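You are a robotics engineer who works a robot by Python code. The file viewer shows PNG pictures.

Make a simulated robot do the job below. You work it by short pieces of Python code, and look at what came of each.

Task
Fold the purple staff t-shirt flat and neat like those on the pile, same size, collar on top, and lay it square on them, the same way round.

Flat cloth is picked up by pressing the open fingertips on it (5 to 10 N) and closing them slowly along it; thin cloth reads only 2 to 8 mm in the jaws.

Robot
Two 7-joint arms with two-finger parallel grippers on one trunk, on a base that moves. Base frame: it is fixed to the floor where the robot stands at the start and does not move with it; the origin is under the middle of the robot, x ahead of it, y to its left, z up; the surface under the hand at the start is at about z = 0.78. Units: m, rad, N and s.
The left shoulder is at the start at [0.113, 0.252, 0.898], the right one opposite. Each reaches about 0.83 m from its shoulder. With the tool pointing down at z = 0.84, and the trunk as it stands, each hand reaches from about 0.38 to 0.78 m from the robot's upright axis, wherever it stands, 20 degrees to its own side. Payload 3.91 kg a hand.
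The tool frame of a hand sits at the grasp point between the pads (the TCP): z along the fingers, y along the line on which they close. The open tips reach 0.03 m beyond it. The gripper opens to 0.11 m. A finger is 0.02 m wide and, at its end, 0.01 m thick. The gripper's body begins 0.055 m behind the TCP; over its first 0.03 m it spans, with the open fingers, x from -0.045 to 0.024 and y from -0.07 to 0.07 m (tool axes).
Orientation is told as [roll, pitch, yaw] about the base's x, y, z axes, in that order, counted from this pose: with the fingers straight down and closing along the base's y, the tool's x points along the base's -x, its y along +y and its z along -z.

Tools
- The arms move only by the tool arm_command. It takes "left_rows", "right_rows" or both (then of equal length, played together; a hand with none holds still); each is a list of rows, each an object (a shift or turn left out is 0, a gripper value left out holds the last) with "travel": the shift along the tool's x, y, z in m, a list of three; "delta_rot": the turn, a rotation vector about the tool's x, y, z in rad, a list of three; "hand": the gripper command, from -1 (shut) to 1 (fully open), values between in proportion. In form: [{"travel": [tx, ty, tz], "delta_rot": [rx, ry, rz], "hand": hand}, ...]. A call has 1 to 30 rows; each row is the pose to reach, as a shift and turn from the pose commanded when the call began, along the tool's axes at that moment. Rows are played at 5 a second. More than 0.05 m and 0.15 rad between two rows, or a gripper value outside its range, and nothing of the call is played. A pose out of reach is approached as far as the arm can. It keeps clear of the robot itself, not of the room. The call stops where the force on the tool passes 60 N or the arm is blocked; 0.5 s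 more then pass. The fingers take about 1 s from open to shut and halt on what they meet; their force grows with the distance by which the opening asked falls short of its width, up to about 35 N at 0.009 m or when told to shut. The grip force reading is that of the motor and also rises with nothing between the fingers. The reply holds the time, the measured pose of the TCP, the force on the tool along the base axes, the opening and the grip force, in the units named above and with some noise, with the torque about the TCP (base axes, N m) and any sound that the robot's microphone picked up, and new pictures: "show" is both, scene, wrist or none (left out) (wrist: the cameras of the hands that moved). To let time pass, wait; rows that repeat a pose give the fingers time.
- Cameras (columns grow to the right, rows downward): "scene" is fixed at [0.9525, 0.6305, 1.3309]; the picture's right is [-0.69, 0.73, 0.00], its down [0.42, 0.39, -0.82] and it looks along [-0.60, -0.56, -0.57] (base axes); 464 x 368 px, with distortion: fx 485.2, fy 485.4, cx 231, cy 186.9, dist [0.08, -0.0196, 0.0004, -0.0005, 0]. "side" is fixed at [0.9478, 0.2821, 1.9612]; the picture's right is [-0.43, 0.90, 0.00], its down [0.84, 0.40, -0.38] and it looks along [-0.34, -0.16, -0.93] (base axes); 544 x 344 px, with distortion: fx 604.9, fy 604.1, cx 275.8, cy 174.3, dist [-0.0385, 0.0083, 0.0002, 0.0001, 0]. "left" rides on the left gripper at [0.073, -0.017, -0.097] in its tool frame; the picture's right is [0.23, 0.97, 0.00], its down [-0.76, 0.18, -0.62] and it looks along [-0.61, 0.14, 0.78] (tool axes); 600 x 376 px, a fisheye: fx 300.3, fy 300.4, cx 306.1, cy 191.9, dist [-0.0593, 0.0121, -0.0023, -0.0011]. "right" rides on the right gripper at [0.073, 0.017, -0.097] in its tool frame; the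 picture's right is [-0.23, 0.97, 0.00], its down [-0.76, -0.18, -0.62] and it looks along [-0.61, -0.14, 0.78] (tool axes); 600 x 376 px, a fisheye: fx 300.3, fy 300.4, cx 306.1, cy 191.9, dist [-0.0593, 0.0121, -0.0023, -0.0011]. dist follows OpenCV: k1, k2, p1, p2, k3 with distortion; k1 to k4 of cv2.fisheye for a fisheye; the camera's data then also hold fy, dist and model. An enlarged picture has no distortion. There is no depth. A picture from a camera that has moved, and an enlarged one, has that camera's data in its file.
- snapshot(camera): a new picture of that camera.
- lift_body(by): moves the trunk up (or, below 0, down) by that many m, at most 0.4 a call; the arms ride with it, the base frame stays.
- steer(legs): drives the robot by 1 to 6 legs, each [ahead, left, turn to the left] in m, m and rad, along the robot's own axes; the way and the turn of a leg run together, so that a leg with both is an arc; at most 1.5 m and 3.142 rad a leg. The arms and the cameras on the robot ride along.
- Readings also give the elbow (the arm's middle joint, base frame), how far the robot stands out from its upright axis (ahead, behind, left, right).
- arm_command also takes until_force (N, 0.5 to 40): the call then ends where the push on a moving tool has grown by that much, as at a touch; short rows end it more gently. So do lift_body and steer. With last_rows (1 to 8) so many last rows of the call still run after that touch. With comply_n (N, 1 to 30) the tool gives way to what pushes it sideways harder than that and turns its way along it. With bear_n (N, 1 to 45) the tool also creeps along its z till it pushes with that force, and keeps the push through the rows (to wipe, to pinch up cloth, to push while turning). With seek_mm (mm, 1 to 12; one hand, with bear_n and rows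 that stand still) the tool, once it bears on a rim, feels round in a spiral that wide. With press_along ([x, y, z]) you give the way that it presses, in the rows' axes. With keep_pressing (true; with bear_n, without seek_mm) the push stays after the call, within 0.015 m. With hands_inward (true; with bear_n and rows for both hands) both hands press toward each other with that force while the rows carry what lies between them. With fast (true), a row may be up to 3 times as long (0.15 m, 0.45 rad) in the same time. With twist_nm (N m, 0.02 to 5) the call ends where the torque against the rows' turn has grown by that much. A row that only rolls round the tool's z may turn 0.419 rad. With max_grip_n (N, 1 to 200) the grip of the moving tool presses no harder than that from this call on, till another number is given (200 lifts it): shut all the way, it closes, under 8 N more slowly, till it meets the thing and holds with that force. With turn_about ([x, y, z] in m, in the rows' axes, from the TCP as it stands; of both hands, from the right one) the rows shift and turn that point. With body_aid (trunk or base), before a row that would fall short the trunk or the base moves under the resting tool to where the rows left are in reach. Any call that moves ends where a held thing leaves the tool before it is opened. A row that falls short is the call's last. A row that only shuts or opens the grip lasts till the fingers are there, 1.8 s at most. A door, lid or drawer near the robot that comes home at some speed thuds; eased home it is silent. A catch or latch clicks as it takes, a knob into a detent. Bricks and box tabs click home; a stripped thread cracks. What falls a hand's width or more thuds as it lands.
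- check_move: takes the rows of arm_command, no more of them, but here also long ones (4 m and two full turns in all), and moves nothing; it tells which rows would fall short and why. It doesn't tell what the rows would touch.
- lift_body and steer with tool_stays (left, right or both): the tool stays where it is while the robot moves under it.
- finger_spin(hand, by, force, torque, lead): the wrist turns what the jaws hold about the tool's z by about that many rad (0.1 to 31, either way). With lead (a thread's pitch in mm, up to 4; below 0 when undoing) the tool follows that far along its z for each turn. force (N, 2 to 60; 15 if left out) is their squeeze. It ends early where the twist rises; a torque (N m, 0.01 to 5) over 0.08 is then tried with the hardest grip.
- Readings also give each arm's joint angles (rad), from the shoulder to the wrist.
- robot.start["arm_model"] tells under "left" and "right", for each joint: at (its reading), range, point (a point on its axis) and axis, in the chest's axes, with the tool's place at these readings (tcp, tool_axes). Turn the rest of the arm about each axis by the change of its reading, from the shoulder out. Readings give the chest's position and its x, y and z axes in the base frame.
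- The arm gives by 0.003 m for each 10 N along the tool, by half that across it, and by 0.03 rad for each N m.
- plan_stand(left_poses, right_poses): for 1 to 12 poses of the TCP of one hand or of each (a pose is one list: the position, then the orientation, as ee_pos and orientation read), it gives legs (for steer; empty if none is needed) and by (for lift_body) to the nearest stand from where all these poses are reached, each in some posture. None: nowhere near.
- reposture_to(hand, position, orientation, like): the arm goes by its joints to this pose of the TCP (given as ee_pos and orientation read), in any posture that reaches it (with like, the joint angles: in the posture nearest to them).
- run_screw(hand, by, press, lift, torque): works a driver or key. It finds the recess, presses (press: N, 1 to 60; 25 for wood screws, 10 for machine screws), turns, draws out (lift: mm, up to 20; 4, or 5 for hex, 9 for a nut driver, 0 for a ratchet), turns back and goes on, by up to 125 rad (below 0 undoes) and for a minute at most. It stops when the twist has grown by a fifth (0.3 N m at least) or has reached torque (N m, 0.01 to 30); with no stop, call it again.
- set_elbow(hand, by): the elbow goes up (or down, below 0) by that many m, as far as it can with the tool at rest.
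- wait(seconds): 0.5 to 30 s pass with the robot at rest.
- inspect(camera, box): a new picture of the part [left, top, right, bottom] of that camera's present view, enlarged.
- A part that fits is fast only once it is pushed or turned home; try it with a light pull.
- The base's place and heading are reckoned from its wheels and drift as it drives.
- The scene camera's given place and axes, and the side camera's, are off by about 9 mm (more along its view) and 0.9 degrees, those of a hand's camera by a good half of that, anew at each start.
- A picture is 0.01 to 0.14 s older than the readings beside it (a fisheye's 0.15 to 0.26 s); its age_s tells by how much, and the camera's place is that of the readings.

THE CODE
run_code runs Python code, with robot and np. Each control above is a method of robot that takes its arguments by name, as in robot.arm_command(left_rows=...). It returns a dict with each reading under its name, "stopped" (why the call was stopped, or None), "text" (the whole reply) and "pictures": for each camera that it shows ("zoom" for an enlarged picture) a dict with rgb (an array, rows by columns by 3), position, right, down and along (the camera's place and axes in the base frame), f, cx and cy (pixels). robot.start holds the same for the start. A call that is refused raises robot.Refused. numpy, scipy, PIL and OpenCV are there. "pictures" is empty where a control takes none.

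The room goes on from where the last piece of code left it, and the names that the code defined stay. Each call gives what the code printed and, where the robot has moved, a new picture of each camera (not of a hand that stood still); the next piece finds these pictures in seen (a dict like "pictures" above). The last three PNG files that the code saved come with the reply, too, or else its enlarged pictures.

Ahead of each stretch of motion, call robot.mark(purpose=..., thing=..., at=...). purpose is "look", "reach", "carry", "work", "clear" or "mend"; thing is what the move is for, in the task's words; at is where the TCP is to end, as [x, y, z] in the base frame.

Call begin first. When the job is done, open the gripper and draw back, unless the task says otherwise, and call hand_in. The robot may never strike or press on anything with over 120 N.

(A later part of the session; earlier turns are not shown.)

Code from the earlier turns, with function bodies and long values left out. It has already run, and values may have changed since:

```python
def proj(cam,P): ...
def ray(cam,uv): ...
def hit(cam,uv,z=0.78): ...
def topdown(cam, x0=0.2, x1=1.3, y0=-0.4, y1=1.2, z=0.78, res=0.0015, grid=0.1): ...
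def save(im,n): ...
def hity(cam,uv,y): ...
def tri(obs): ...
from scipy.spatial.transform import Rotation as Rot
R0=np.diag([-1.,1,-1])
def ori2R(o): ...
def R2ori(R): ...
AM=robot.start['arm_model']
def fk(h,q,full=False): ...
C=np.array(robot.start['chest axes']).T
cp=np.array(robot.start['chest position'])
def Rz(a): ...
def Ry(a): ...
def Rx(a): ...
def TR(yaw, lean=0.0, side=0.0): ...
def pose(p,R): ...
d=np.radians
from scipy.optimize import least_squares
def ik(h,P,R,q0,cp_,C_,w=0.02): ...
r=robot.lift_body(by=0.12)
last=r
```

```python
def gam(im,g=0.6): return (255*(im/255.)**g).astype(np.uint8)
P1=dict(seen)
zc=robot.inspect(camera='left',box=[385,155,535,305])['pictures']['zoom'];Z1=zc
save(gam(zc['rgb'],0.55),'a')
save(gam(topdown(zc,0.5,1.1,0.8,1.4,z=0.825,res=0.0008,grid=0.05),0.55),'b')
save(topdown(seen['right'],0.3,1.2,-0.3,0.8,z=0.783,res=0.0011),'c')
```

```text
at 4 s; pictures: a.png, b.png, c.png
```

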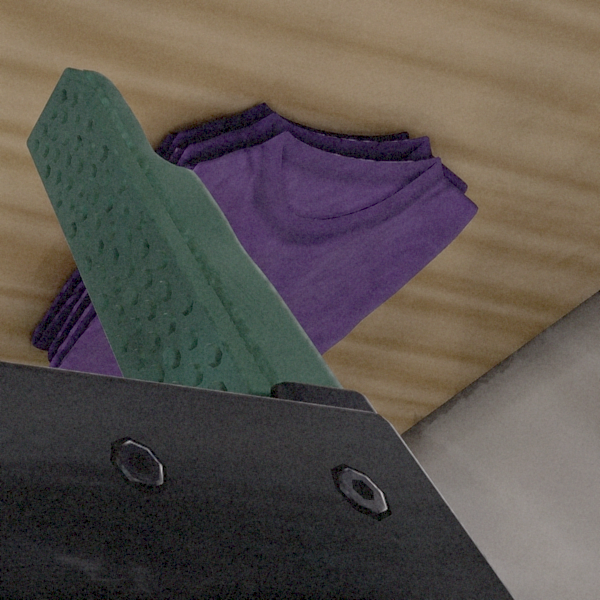

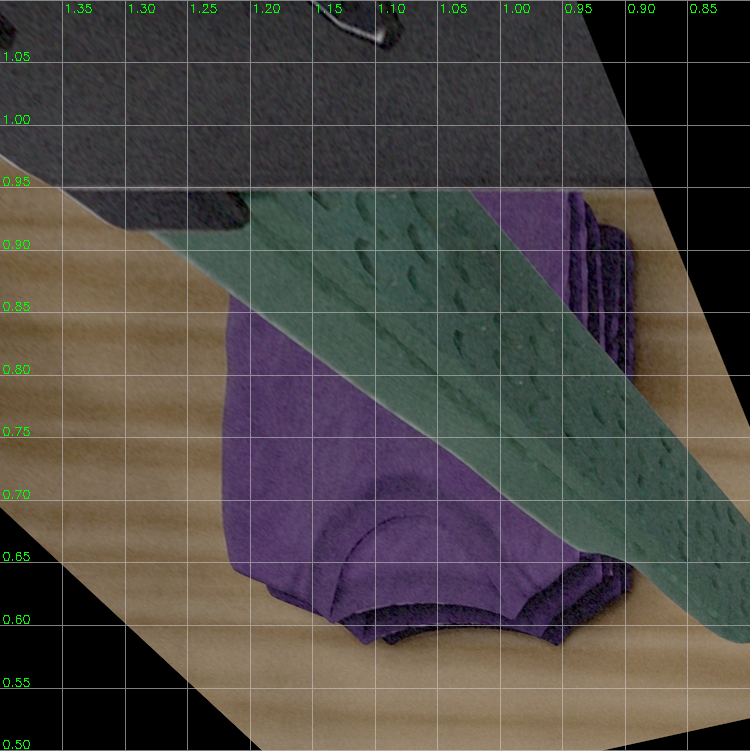

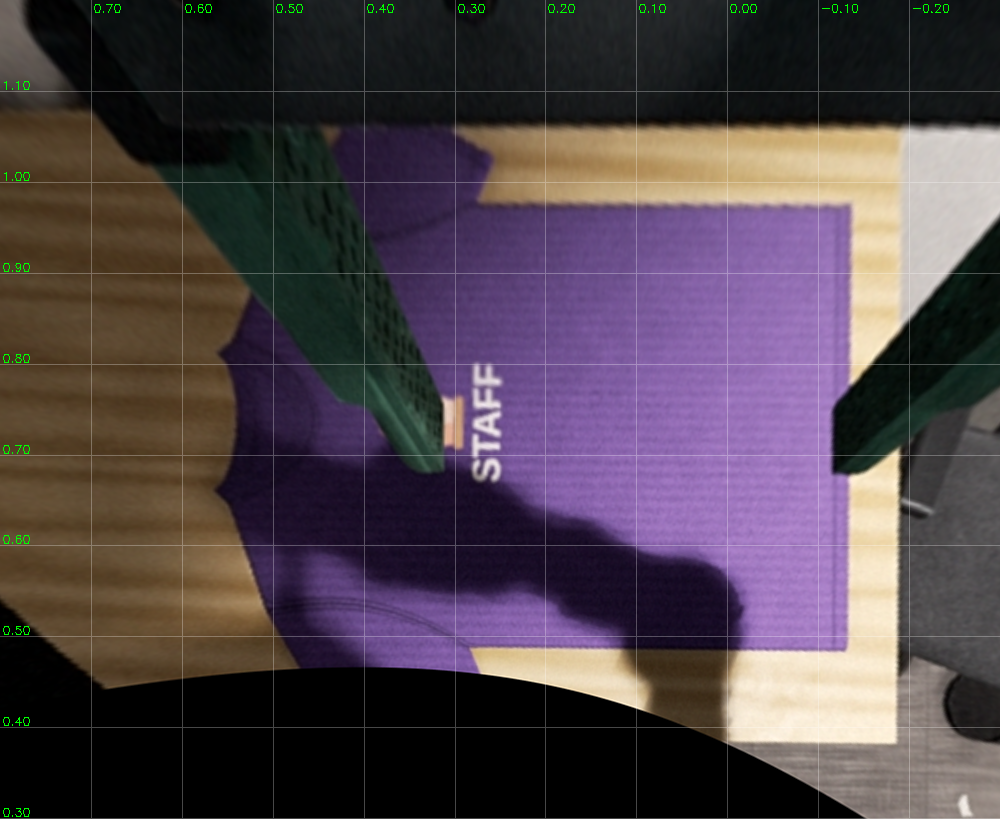

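```python
from scipy.spatial.transform import Slerp
from scipy.interpolate import PchipInterpolator
H=['left','right']
cur={}
def sync(r,hs=H):
    for h in hs: cur[h]=(np.array(r[h+'_ee_pos'],float),ori2R(r[h+'_orientation']))
sync(last)
def g(w): return float(np.clip(w/0.11*2-1,-1,1))
def torows(h,path,start=None):
    p0,Rr=start or cur[h];rows=[]
    for e in path:
        row={'travel':[float(v) for v in Rr.T@(np.array(e[0])-p0)],'delta_rot':[float(v) for v in Rot.from_matrix(Rr.T@e[1]).as_rotvec()]}
        if len(e)>2 and e[2] is not None: row['hand']=g(e[2])
        rows.append(row)
    return rows
def spline(h,keys,start=None):
    # keys: (row index, p, R, width); smooth path from the present pose
    p0,Rr=start or cur[h]
    t=[0]+[k[0] for k in keys];Ps=np.array([p0]+[k[1] for k in keys],float)
    sl=Slerp(t,Rot.from_matrix([Rr]+[k[2] for k in keys]));pi=PchipInterpolator(t,Ps)
    out=[]
    for i in range(1,t[-1]+1):
        k=next(k for k in keys if k[0]>=i)
        out.append((pi(i),sl(i).as_matrix(),k[3] if len(k)>3 else None))
    return out
def lim(h,path,start=None):
    p,Rr=start or cur[h];a=b=0
    for e in path:
        a=max(a,np.linalg.norm(e[0]-p));b=max(b,Rot.from_matrix(Rr.T@e[1]).magnitude());p,Rr=e[0],e[1]
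    return round(float(a),3),round(float(b),3)
def chk(**paths):
    print({h:lim(h,p) for h,p in paths.items()})
    print(robot.check_move(**{h+'_rows':torows(h,p) for h,p in paths.items()})['text'])
def brief(r):
    print('t',r['time_s'],'stopped',r['stopped'])
    for h in H: print(h,r[h+'_ee_pos'],r[h+'_orientation'],'F',r[h+'_wrist_force'],'w',r[h+'_width'],'g',r[h+'_grip_force'],'q',r[h+'_joint angles'],'el',r[h+'_elbow'])
    extra=[l for l in r['text'].split('\n') if not l.startswith(('left_','right_','time_s','trunk','stands','chest axes'))];print(extra)
def go(kw=None,**paths):
    global last
    r=robot.arm_command(**{h+'_rows':torows(h,p) for h,p in paths.items()},**(kw or {}));last=r
    for h,p in paths.items():
        m=np.array(r[h+'_ee_pos'])
        if r['stopped'] is None and not(kw and ('bear_n' in kw or 'until_force' in kw)) and np.linalg.norm(m-p[-1][0])<0.006: cur[h]=(np.array(p[-1][0]),p[-1][1])
        else: sync(r,[h])
    brief(r);return r
for yl,yr in [(-90,90),(90,-90)]:
    def seq(h,y,yaw):
        return [(np.array([x,y,z]),TR(d(yaw),d(l))) for x,z,l in [(0.6,0.88,0),(0.6,0.81,0),(0.70,0.95,-10),(0.78,1.08,-25),(0.65,0.93,-30),(0.54,0.815,-35)]]
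    print(yl,yr);chk(left=seq('left',0.52,yl),right=seq('right',-0.115,yr))
cp=np.array(last['chest position']);C=np.array(last['chest axes']).T
for h,y in [('left',0.52),('right',-0.115)]:
  for yaw in [-90,90]:
    q=np.array(last[h+'_joint angles'])
    for e in spline(h,[(12,[0.6,y,0.88],TR(d(yaw))),(14,[0.6,y,0.81],TR(d(yaw)))]): q,a,b=ik(h,e[0],e[1],q,cp,C)
    print(h,yaw,q.round(2),round(a,4),round(b,3))
save(topdown(P1['left'],0.3,1.2,-0.3,0.8,z=0.783,res=0.0011),'c')
```

```text
-90 90
{'left': (0.377, 1.559), 'right': (0.401, 1.581)}
left hand would fall short: row 1, 2, 3, 4, 5, 6 (row 1: joint 6, 7 at its end (1 is at the shoulder); short by 0.177 m and 0.733 rad; another posture of the arm reaches the last pose; with body_aid the robot looks for a place from which the rows are in reach)
right hand would fall short: row 1, 2, 3, 4, 5, 6 (row 1: joint 6, 7 at its end (1 is at the shoulder); short by 0.147 m and 0.576 rad; another posture of the arm reaches the last pose; with body_aid the robot looks for a place from which the rows are in reach)
90 -90
{'left': (0.377, 1.583), 'right': (0.401, 1.561)}
every row is in reach
left -90 [-0.13  2.54  0.19  2.19 -2.05  0.47 -2.97] 0.0366 0.428
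left 90 [-0.23  2.54  0.39  1.8  -0.99  0.86 -0.96] 0.0 0.0
right -90 [ 2.31  1.   -1.81  1.8  -1.53  1.43 -0.78] 0.0 0.0
right 90 [ 2.78  0.75 -2.54  2.17 -1.94  0.98 -2.97] 0.0513 0.492
at 4 s; pictures: scene, side, c.png
```

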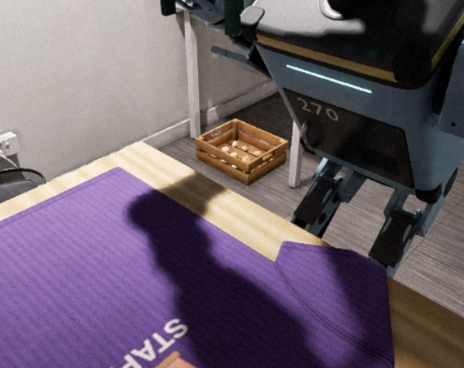

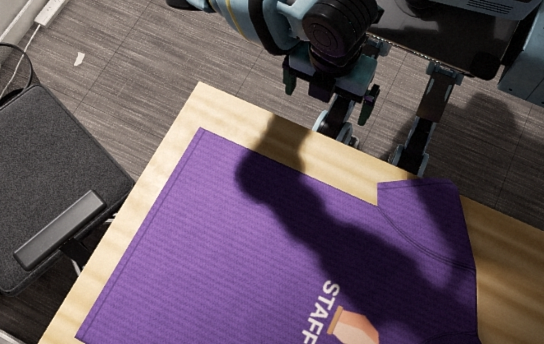

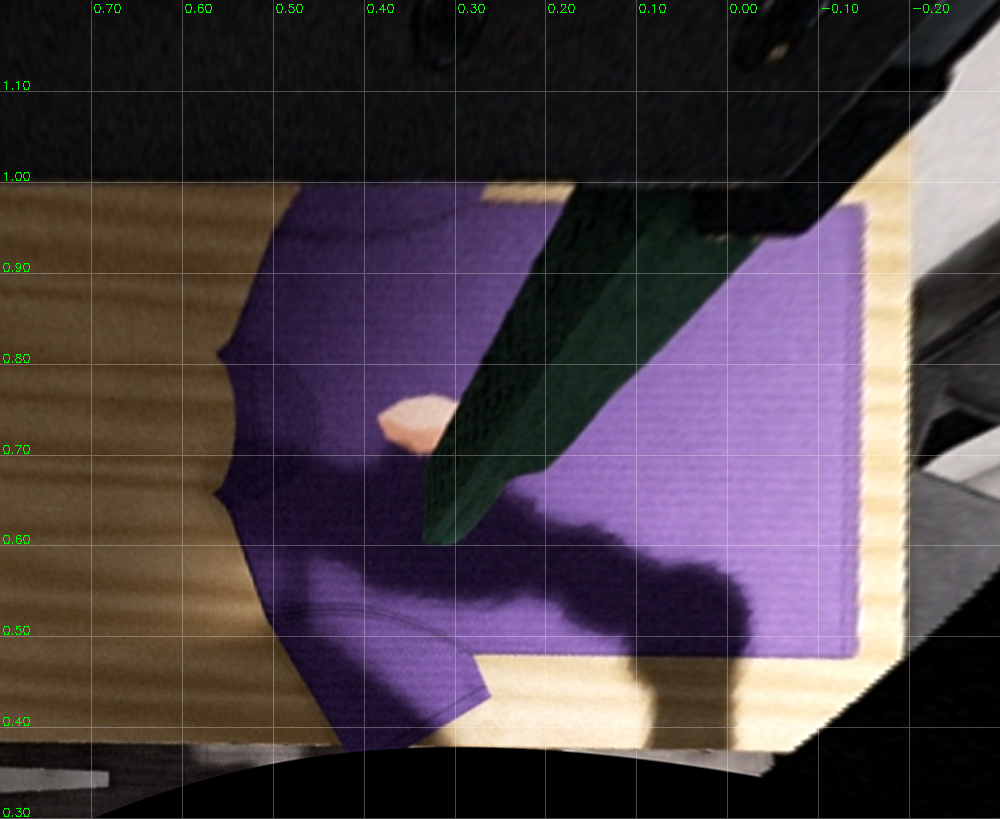

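```python
YL,YR=d(90),d(-90)
pl=spline('left',[(13,[0.600,0.505,0.865],TR(YL),0.08)])
pr=spline('right',[(13,[0.600,-0.112,0.865],TR(YR),0.08)])
chk(left=pl,right=pr)
robot.mark(purpose='reach',thing='purple staff t-shirt (near fold line)',at=[0.600,0.505,0.812])
r=go(left=pl,right=pr)
```

```text
{'left': (0.03, 0.122), 'right': (0.032, 0.12)}
every row is in reach
t 8.1 stopped None
left [0.6005, 0.5039, 0.8662] [0.002, 0.005, 1.571] F [0.0, -0.1, 0.0] w 0.0801 g 0.1 q [-0.25, 2.393, 0.667, 1.801, -1.112, 1.138, -0.857] el [0.3678, 0.6721, 1.1721]
right [0.602, -0.1114, 0.8663] [0.005, 0.0, -1.567] F [0.0, 0.3, -0.1] w 0.0801 g 0.0 q [2.381, 0.991, -1.738, 1.787, -1.464, 1.548, -0.789] el [0.363, -0.308, 1.0591]
["left joints allow a turn about the tool's z of: [2.269, -3.84]", "right joints allow a turn about the tool's z of: [3.84, -2.094]", 'robot x, y, heading: [0.0751, 0.2024, 0.0]', 'chest position: [0.1433, 0.2067, 1.0327]']
at 8 s; pictures: scene, right, left, side
```

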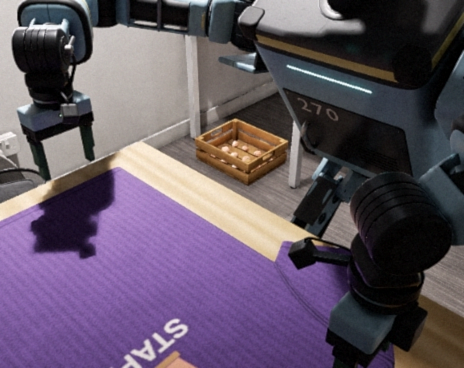

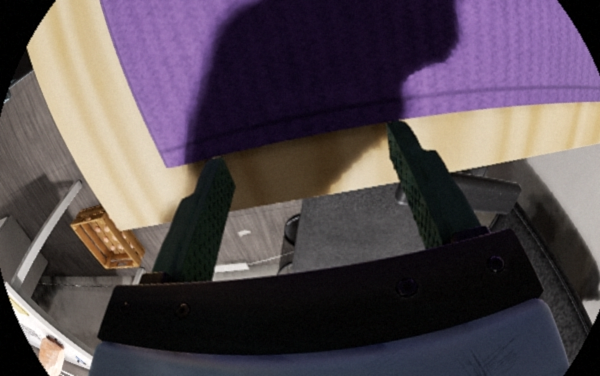

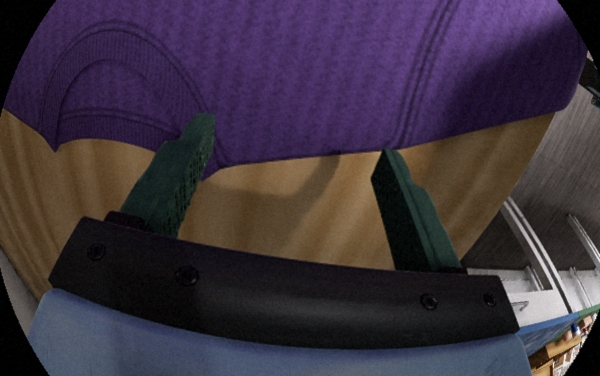

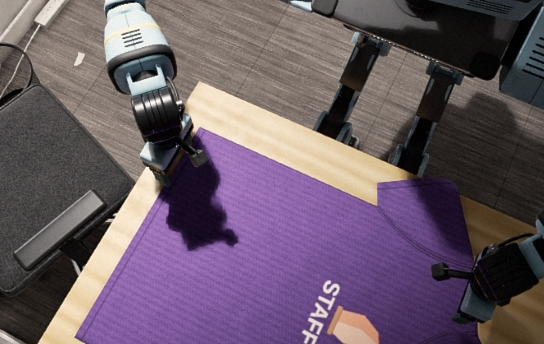

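```python
save(gam(topdown(seen['left'],0.35,0.95,0.3,0.65,z=0.783,res=0.0007,grid=0.05),0.7),'a')
save(gam(topdown(seen['right'],0.35,0.95,-0.25,0.1,z=0.783,res=0.0007,grid=0.05),0.7),'b')
print(hit(seen['left'],[[56,151],[203,180],[405,148]],0.783),hit(seen['right'],[[165,168]],0.783))
P2=dict(seen)
```

```text
[[0.82640459 0.57478444 0.783     ]
 [0.66573981 0.57589526 0.783     ]
 [0.52495128 0.51401221 0.783     ]] [[ 0.48379941 -0.12886202  0.783     ]]
at 8 s; pictures: a.png, b.png
```

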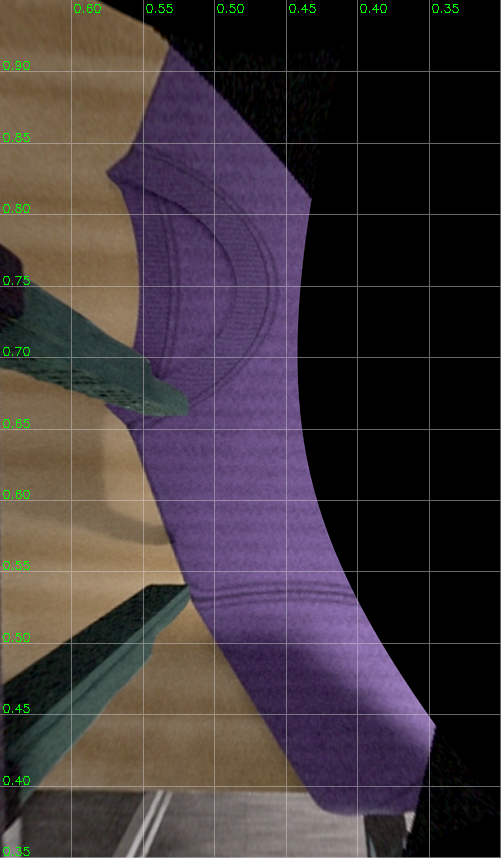

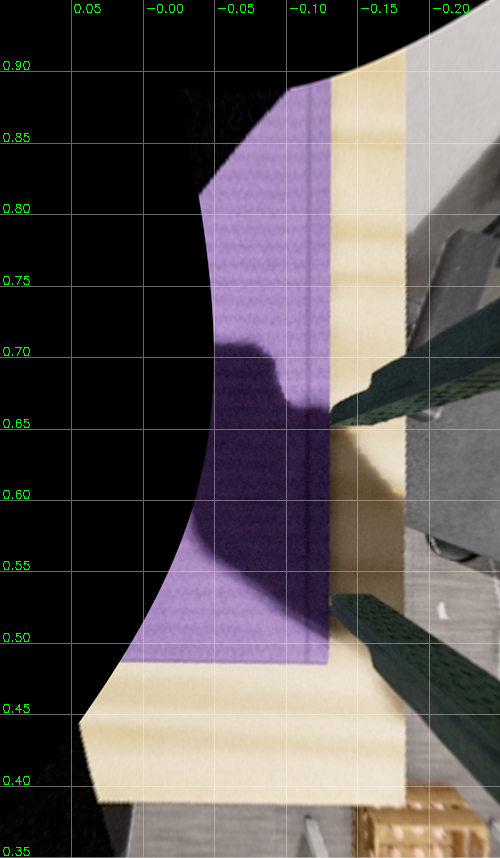

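```python
robot.mark(purpose='reach',thing='purple staff t-shirt (near fold line)',at=[0.603,0.511,0.812])
r=go(left=spline('left',[(3,[0.603,0.511,0.822],TR(YL),0.08)]),right=spline('right',[(3,[0.598,-0.110,0.822],TR(YR),0.08)]))
def pinchrows(h,w0,hold=5,n=10):
    p,R=cur[h]
    return [(p,R,w0)]*hold+[(p,R,w0*(1-(i+1)/n)) for i in range(n)]+[(p,R,0.0)]*2
robot.mark(purpose='work',thing='pinch up the purple staff t-shirt',at=[0.603,0.511,0.812])
r=go(dict(bear_n=7),left=pinchrows('left',0.08),right=pinchrows('right',0.08))
```

```text
t 9.2 stopped None
left [0.6029, 0.5099, 0.8234] [0.002, 0.007, 1.571] F [0.1, -0.1, -0.2] w 0.0801 g 0.1 q [-0.347, 2.379, 0.667, 1.792, -1.187, 1.075, -0.841] el [0.3801, 0.6751, 1.1491]
right [0.5993, -0.1091, 0.8233] [0.005, 0.0, -1.567] F [0.0, 0.1, -0.1] w 0.0801 g 0.0 q [2.302, 0.995, -1.761, 1.806, -1.527, 1.47, -0.771] el [0.3641, -0.3081, 1.0421]
["left joints allow a turn about the tool's z of: [2.094, -3.84]", "right joints allow a turn about the tool's z of: [3.665, -2.094]", 'robot x, y, heading: [0.0751, 0.2024, 0.0]', 'chest position: [0.1428, 0.2066, 1.0325]']
t 14.9 stopped None
left [0.6031, 0.5087, 0.8152] [-0.009, 0.007, 1.574] F [0.5, -0.5, 7.5] w 0.005 g 26.1 q [-0.36, 2.386, 0.656, 1.798, -1.204, 1.045, -0.826] el [0.3831, 0.673, 1.1471]
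right [0.5998, -0.1083, 0.8093] [0.009, 0.002, -1.566] F [-1.6, 0.9, 5.7] w 0.0053 g 26.1 q [2.271, 0.991, -1.763, 1.803, -1.55, 1.443, -0.771] el [0.3659, -0.3079, 1.0348]
["left joints allow a turn about the tool's z of: [2.094, -3.84]", "right joints allow a turn about the tool's z of: [3.665, -2.094]", 'robot x, y, heading: [0.0751, 0.2024, 0.0]', 'chest position: [0.142, 0.2069, 1.0325]']
at 15 s; pictures: scene, right, left, side
```

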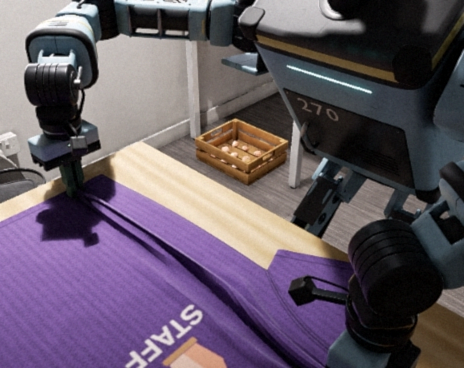

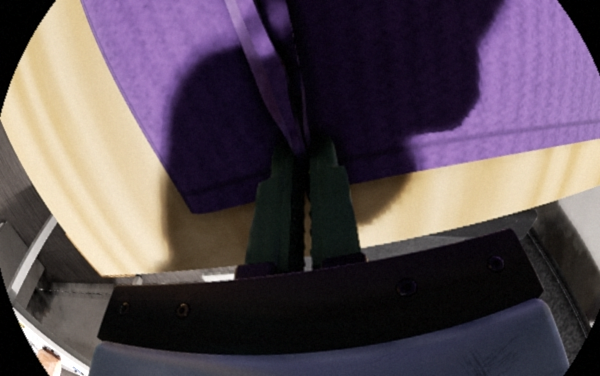

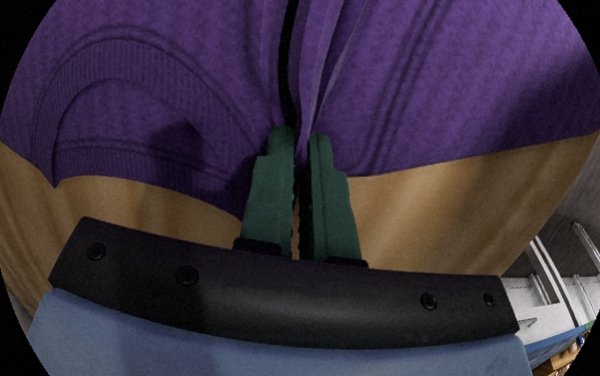

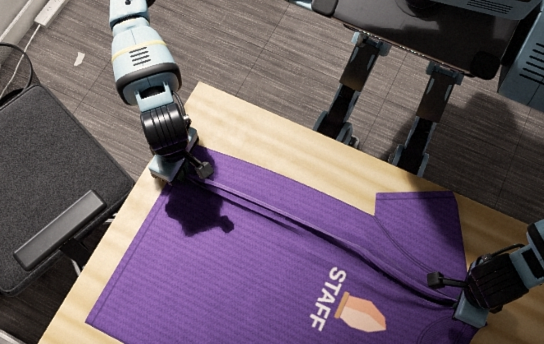

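```python
save(gam(robot.inspect(camera='left',box=[200,20,400,220])['pictures']['zoom']['rgb'],0.65),'a')
save(gam(robot.inspect(camera='right',box=[200,20,400,220])['pictures']['zoom']['rgb'],0.6),'b')
save(gam(robot.inspect(camera='side',box=[140,110,500,344])['pictures']['zoom']['rgb'],0.8),'c')
```

```text
at 15 s; pictures: a.png, b.png, c.png
```

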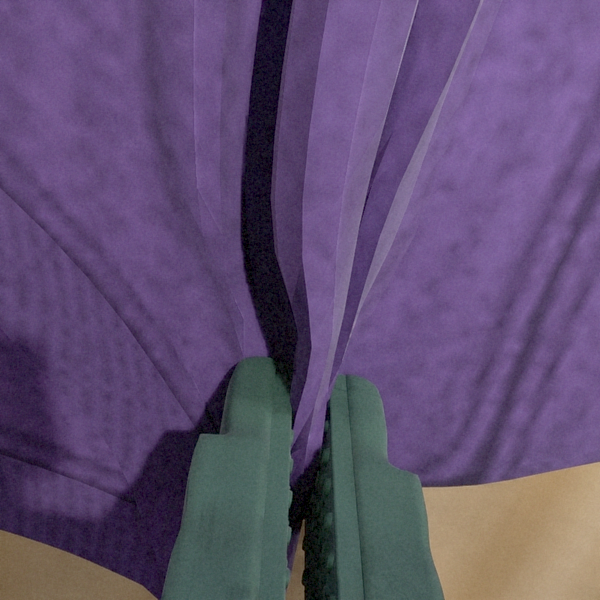

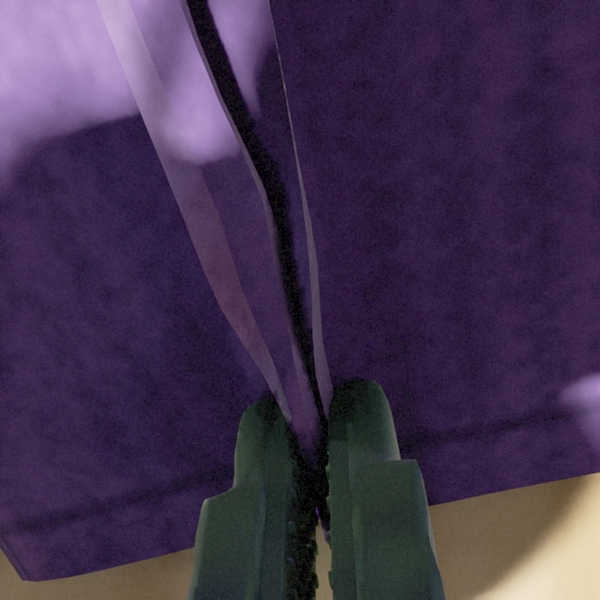

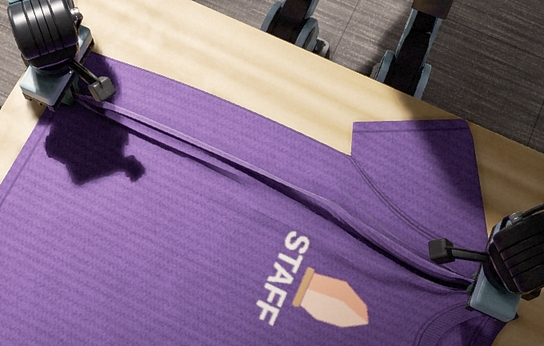

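```python
robot.mark(purpose='mend',thing='purple staff t-shirt (spread the bunched pinch)',at=[0.603,0.510,0.826])
def opn(h,w1,n=8):
    p,R=cur[h]
    return [(p,R,0.005+(w1-0.005)*(i+1)/n) for i in range(n)]+[(p,R,w1)]
r=go(dict(bear_n=6),left=opn('left',0.083),right=opn('right',0.083))
r=go(left=spline('left',[(2,[0.603,0.510,0.830],TR(YL),0.083),(5,[0.603,0.510,0.830],TR(YL),0.034)]),
     right=spline('right',[(2,[0.598,-0.110,0.826],TR(YR),0.083),(5,[0.598,-0.110,0.826],TR(YR),0.034)]))
```

```text
t 36.9 stopped None
left [0.6031, 0.509, 0.8153] [-0.004, 0.004, 1.569] F [-0.1, -0.2, 5.5] w 0.0826 g 0.0 q [-0.36, 2.388, 0.656, 1.796, -1.201, 1.049, -0.831] el [0.3831, 0.673, 1.1471]
right [0.6005, -0.109, 0.8092] [0.002, 0.004, -1.573] F [0.8, 0.2, 6.0] w 0.0823 g 0.1 q [2.265, 0.99, -1.758, 1.794, -1.545, 1.449, -0.77] el [0.366, -0.3069, 1.0341]
["left joints allow a turn about the tool's z of: [2.094, -3.84]", "right joints allow a turn about the tool's z of: [3.665, -2.094]", 'robot x, y, heading: [0.0751, 0.2024, 0.0]', 'chest position: [0.1423, 0.2069, 1.0325]']
t 38.8 stopped None
left [0.6026, 0.5106, 0.8269] [0.002, 0.002, 1.579] F [0.4, 0.3, -0.1] w 0.0344 g 0.1 q [-0.333, 2.382, 0.658, 1.796, -1.18, 1.077, -0.834] el [0.3792, 0.6739, 1.153]
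right [0.5975, -0.1104, 0.8234] [0.003, -0.002, -1.567] F [0.0, 0.1, 0.0] w 0.0342 g 0.2 q [2.288, 1.002, -1.742, 1.812, -1.532, 1.482, -0.77] el [0.3631, -0.3099, 1.0389]
["left joints allow a turn about the tool's z of: [2.094, -3.84]", "right joints allow a turn about the tool's z of: [3.665, -2.094]", 'robot x, y, heading: [0.0751, 0.2024, 0.0]', 'chest position: [0.1431, 0.2069, 1.0324]']
at 39 s; pictures: scene, right, left, side
```

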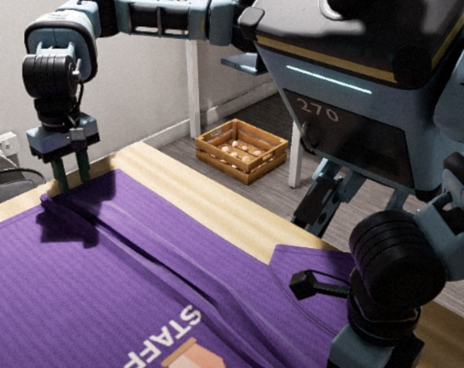

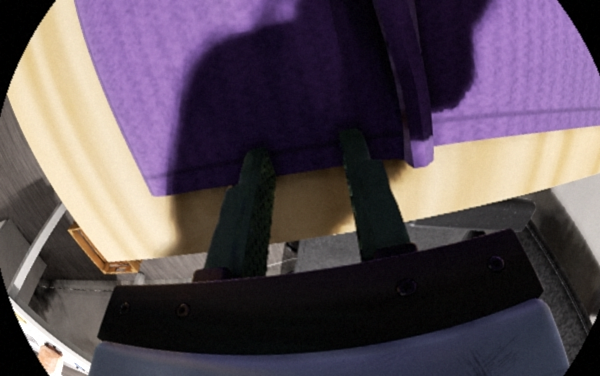

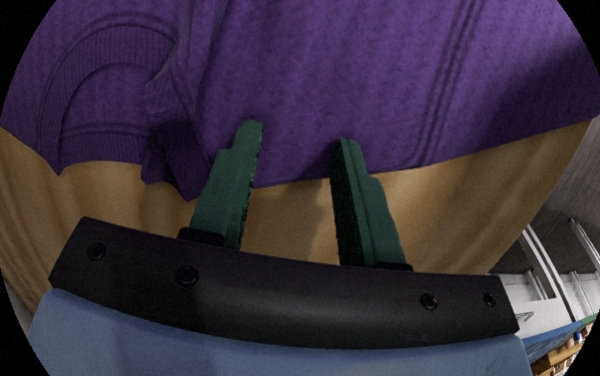

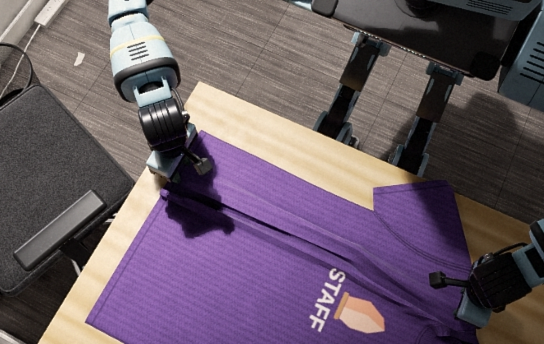

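```python
save(gam(topdown(seen['left'],0.35,0.95,0.3,0.65,z=0.788,res=0.0007,grid=0.05),0.7),'a')
save(gam(topdown(seen['right'],0.35,0.95,-0.25,0.1,z=0.782,res=0.0007,grid=0.05),0.7),'b')
print(hit(P2['left'],[[56,151],[203,180],[405,148]],0.788),hit(seen['left'],[[428,165]],0.788),hit(seen['right'],[[154,196]],0.782))
```

```text
[[0.82063396 0.57080205 0.788     ]
 [0.66442219 0.57188209 0.788     ]
 [0.52753578 0.5117142  0.788     ]] [[0.53137195 0.50651739 0.788     ]] [[ 0.49023145 -0.12433847  0.782     ]]
at 39 s; pictures: a.png, b.png
```

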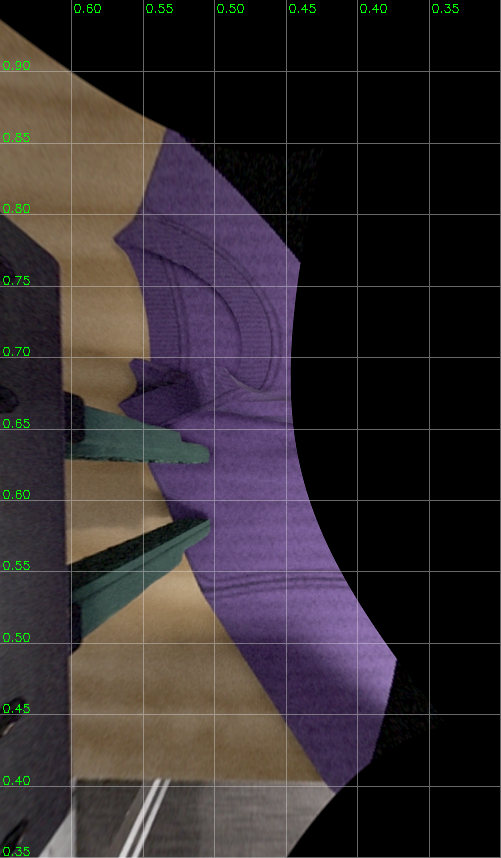

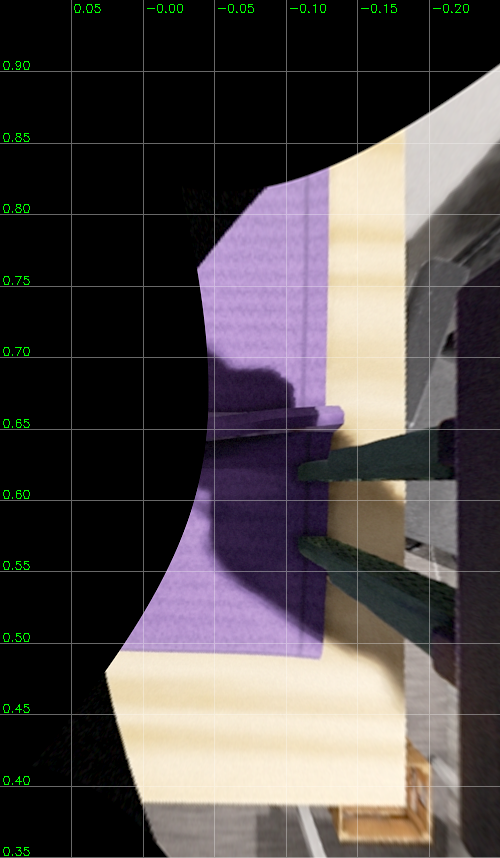

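```python
robot.mark(purpose='work',thing='pinch up the purple staff t-shirt (near fold line)',at=[0.608,0.511,0.815])
def pinchpath(h,p,R,w0,hold=5,n=5):
    p=np.array(p,float)
    return [(p,R,w0)]*hold+[(p,R,w0*(1-(i+1)/n)) for i in range(n)]+[(p,R,0.0)]
r=go(dict(bear_n=7),left=pinchpath('left',[0.608,0.511,0.825],TR(YL),0.034),right=pinchpath('right',[0.602,-0.108,0.820],TR(YR),0.034))
save(gam(robot.inspect(camera='left',box=[200,20,400,220])['pictures']['zoom']['rgb'],0.65),'a')
save(gam(robot.inspect(camera='right',box=[200,20,400,220])['pictures']['zoom']['rgb'],0.6),'b')
```

```text
t 46.8 stopped None
left [0.608, 0.5112, 0.8152] [-0.002, 0.0, 1.576] F [-0.3, 0.9, 7.9] w 0.0034 g 29.3 q [-0.365, 2.398, 0.654, 1.77, -1.187, 1.051, -0.845] el [0.3859, 0.67, 1.1468]
right [0.601, -0.1074, 0.8092] [0.011, -0.007, -1.567] F [0.2, -0.7, 7.4] w 0.0025 g 11.1 q [2.255, 0.984, -1.744, 1.799, -1.562, 1.456, -0.764] el [0.3678, -0.3059, 1.0331]
["left joints allow a turn about the tool's z of: [2.094, -3.84]", "right joints allow a turn about the tool's z of: [3.665, -2.094]", 'robot x, y, heading: [0.0751, 0.2024, 0.0]', 'chest position: [0.142, 0.2069, 1.0322]']
at 47 s; pictures: scene, right, left, side, a.png, b.png
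```

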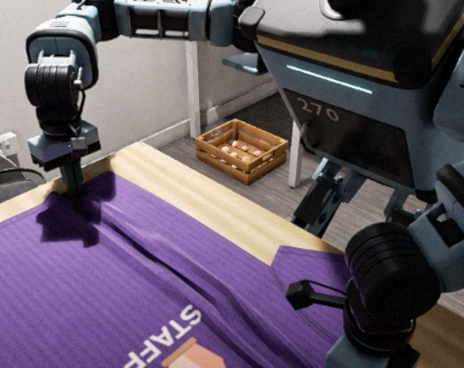

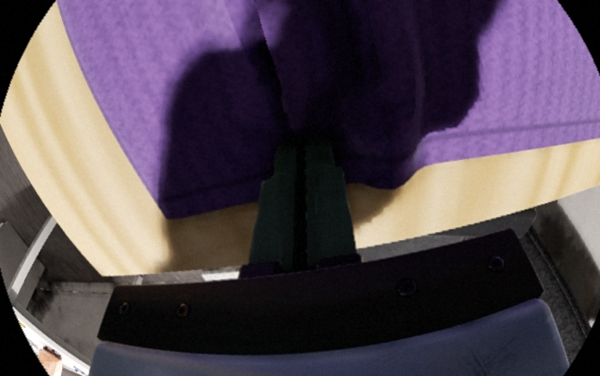

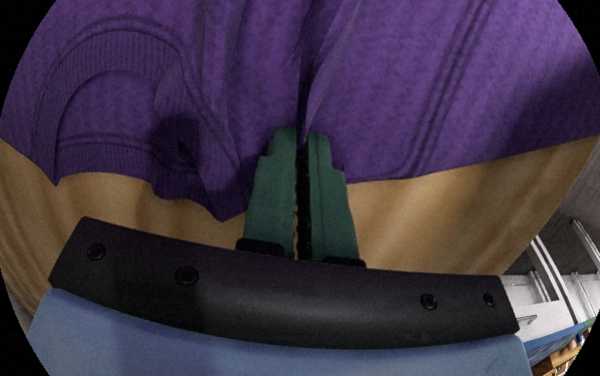

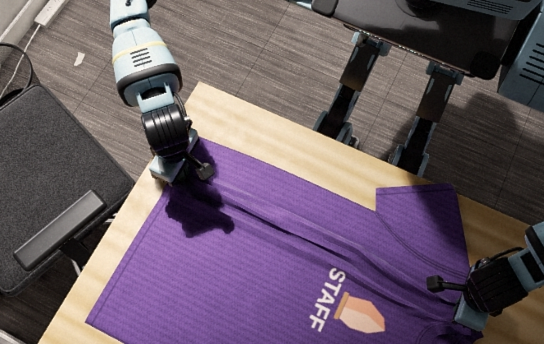

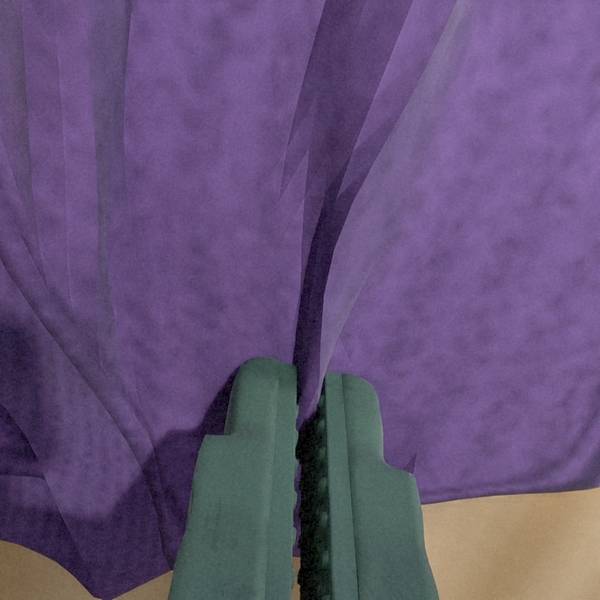

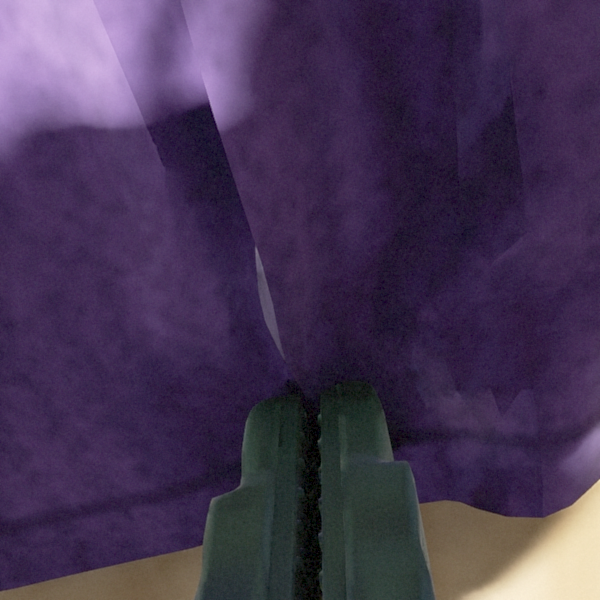

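```python
def pair(keys,xl=0.003,xr=-0.003,zl=0.003,zr=-0.003,yl=0.514,yr=-0.111):
    L=spline('left',[(i,[x+xl,yl,z+zl],TR(YL,d(l)),w) for i,x,z,l,w in keys])
    R=spline('right',[(i,[x+xr,yr,z+zr],TR(YR,d(l)),w) for i,x,z,l,w in keys])
    return dict(left=L,right=R)
pp=pair([(3,0.612,0.845,0,0),(10,0.70,0.98,-12,0),(17,0.79,1.085,-25,0)])
chk(**pp)
robot.mark(purpose='work',thing='fold the near side of the purple staff t-shirt under',at=[0.793,0.514,1.088])
r=go(**pp)
```

```text
{'left': (0.026, 0.032), 'right': (0.026, 0.032)}
left hand would fall short: row 16, 17 (row 16: joint 2 at its end (1 is at the shoulder); short by 0.009 m and 0.017 rad; another posture of the arm reaches the last pose; with body_aid the robot looks for a place from which the rows are in reach)
t 50.8 stopped None
left [0.7752, 0.5149, 1.0638] [-0.386, 0.002, 1.573] F [0.1, -0.7, -0.7] w 0.0034 g 28.7 q [-0.562, 2.56, 1.524, 1.014, -1.538, 1.548, -1.136] el [0.4312, 0.6161, 1.136]
right [0.7769, -0.1122, 1.063] [0.396, 0.0, -1.571] F [0.0, 1.3, -0.9] w 0.0022 g 8.6 q [2.553, 0.597, -1.569, 1.011, -1.578, 1.555, -1.159] el [0.431, -0.2079, 1.1291]
['left hand out of reach, approached as far as the arm can: row 16 (row 16: joint 2 at its end (1 is at the shoulder); short by 0.009 m and 0.017 rad)', "left joints allow a turn about the tool's z of: [1.745, -4.014]", "right joints allow a turn about the tool's z of: [4.189, -1.745]", 'robot x, y, heading: [0.0751, 0.2024, 0.0]', 'chest position: [0.1434, 0.2068, 1.0325]']
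at 51 s; pictures: scene, right, left, side
```

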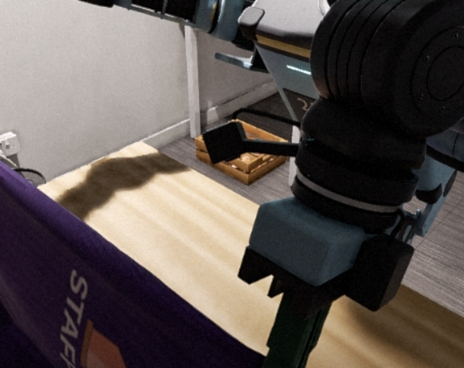

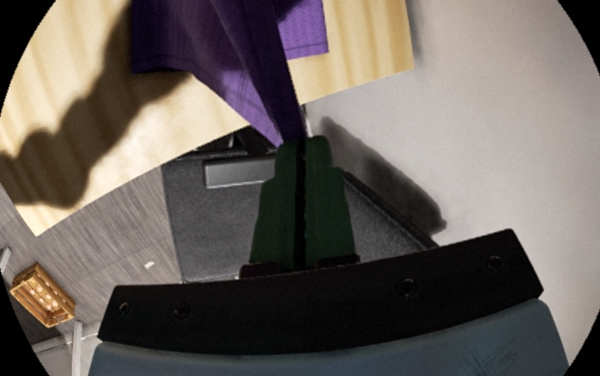

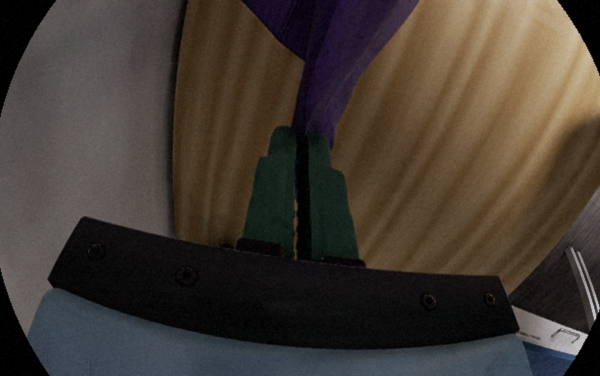

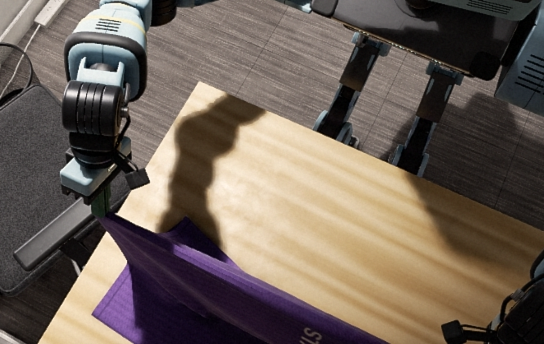

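```python
save(gam(robot.inspect(camera='left',box=[170,0,470,200])['pictures']['zoom']['rgb'],0.55),'a')
save(gam(robot.inspect(camera='right',box=[80,0,380,200])['pictures']['zoom']['rgb'],0.6),'b')
save(gam(robot.inspect(camera='side',box=[60,150,400,344])['pictures']['zoom']['rgb'],0.6),'c')
```

```text
at 52 s; pictures: a.png, b.png, c.png
```

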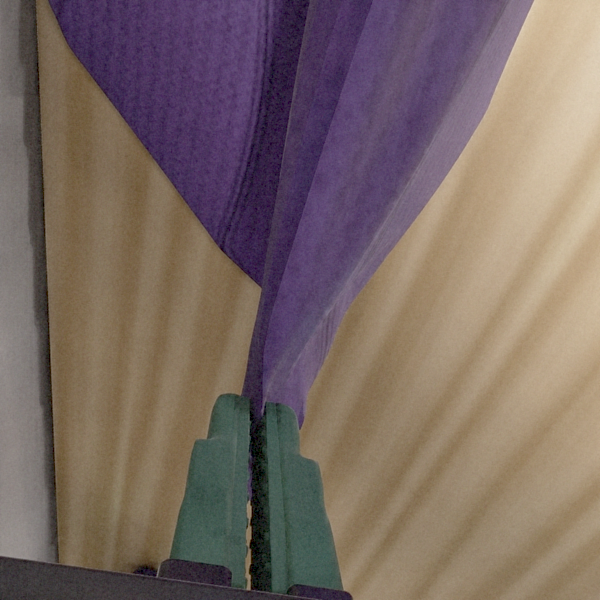

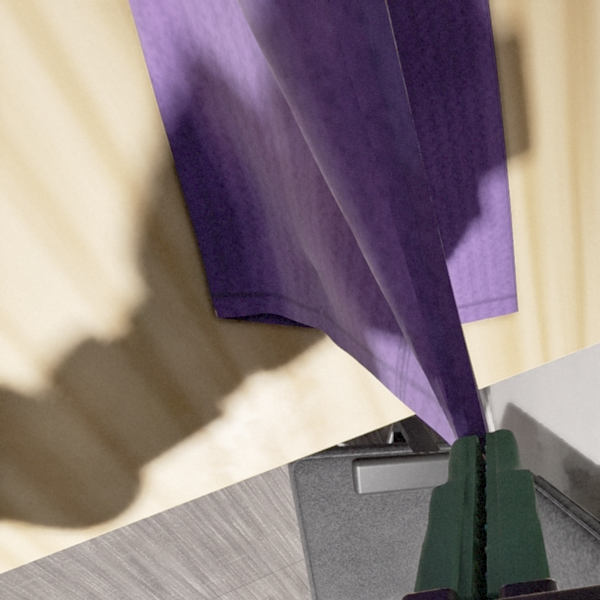

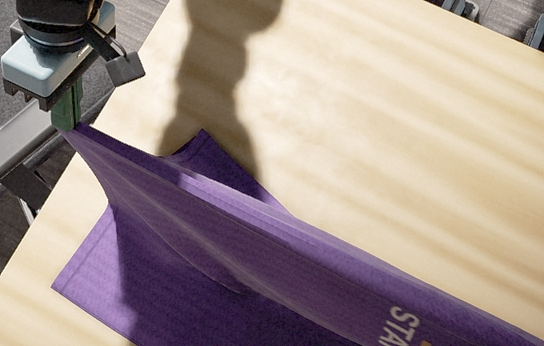

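```python
print('flap corner',tri([(seen['right'],[132,70]),(seen['side'],[186.5,216])]))
print('far corner',tri([(seen['right'],[328,53]),(seen['side'],[92,313])]))
print('tips',proj(seen['side'],cur['right'][0]+0.03*cur['right'][1][:,2]),proj(seen['right'],cur['right'][0]+0.03*cur['right'][1][:,2]))
save(gam(robot.inspect(camera='scene',box=[0,100,330,368])['pictures']['zoom']['rgb'],0.55),'a')
save(gam(robot.inspect(camera='left',box=[150,0,450,120])['pictures']['zoom']['rgb'],0.55),'b')
print(hit(seen['left'],[[305,60],[243,0],[420,0],[360,75]],0.788))
```

```text
flap corner (array([ 0.67338615, -0.05394841,  0.76796172]), [0.0021604008737094505, 0.002160400873709478])
far corner (array([ 0.93187319, -0.13073863,  0.75943714]), [0.002903083375947307, 0.002903083375947216])
tips [ 98.90880644 209.38327258] [308.78149274 150.58384225]
[[0.88484924 0.53084115 0.788     ]
 [0.99842863 0.46497353 0.788     ]
 [0.76855751 0.40416994 0.788     ]
 [0.80926862 0.5260429  0.788     ]]
at 52 s; pictures: a.png, b.png
```

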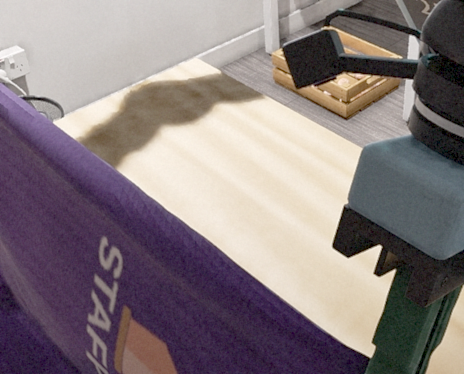

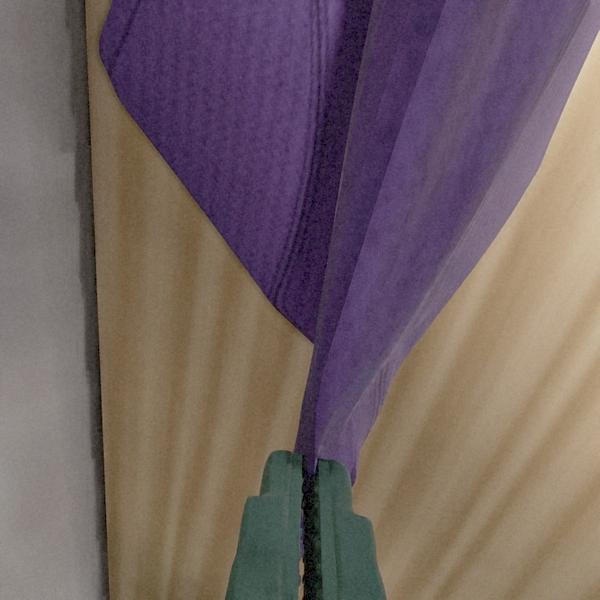

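```python
def ok(**paths):
    l={h:lim(h,p) for h,p in paths.items()}
    t=robot.check_move(**{h+'_rows':torows(h,p) for h,p in paths.items()})['text'];print(l,t)
    assert t.startswith('every row') and all(a<=0.05 and b<=0.15 for a,b in l.values())
sync(last)
pp=pair([(6,0.66,1.04,-12,0),(13,0.575,0.925,0,0)],yl=0.513)
ok(**pp)
robot.mark(purpose='mend',thing='purple staff t-shirt (only the front layer was caught at the hem)',at=[0.572,-0.111,0.922])
r=go(**pp)
save(gam(robot.inspect(camera='right',box=[130,0,430,220])['pictures']['zoom']['rgb'],0.6),'b')
save(gam(robot.inspect(camera='side',box=[60,90,400,344])['pictures']['zoom']['rgb'],0.6),'c')
```

```text
{'left': (0.025, 0.03), 'right': (0.024, 0.031)} every row is in reach
t 54.7 stopped None
left [0.5771, 0.5132, 0.9285] [-0.005, -0.003, 1.572] F [0.3, -0.4, -0.2] w 0.0034 g 28.6 q [-0.632, 2.138, 1.433, 1.861, -1.363, 1.66, -0.716] el [0.354, 0.7231, 1.085]
right [0.5715, -0.1108, 0.9232] [0.0, 0.002, -1.571] F [-0.1, 0.4, -0.1] w 0.0022 g 9.2 q [2.443, 1.044, -1.635, 1.876, -1.389, 1.689, -0.731] el [0.346, -0.3182, 1.071]
["left joints allow a turn about the tool's z of: [2.269, -3.665]", "right joints allow a turn about the tool's z of: [3.665, -2.269]", 'robot x, y, heading: [0.0751, 0.2024, 0.0]', 'chest position: [0.1432, 0.2068, 1.0327]']
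at 55 s; pictures: scene, right, left, side, b.png, c.png
```

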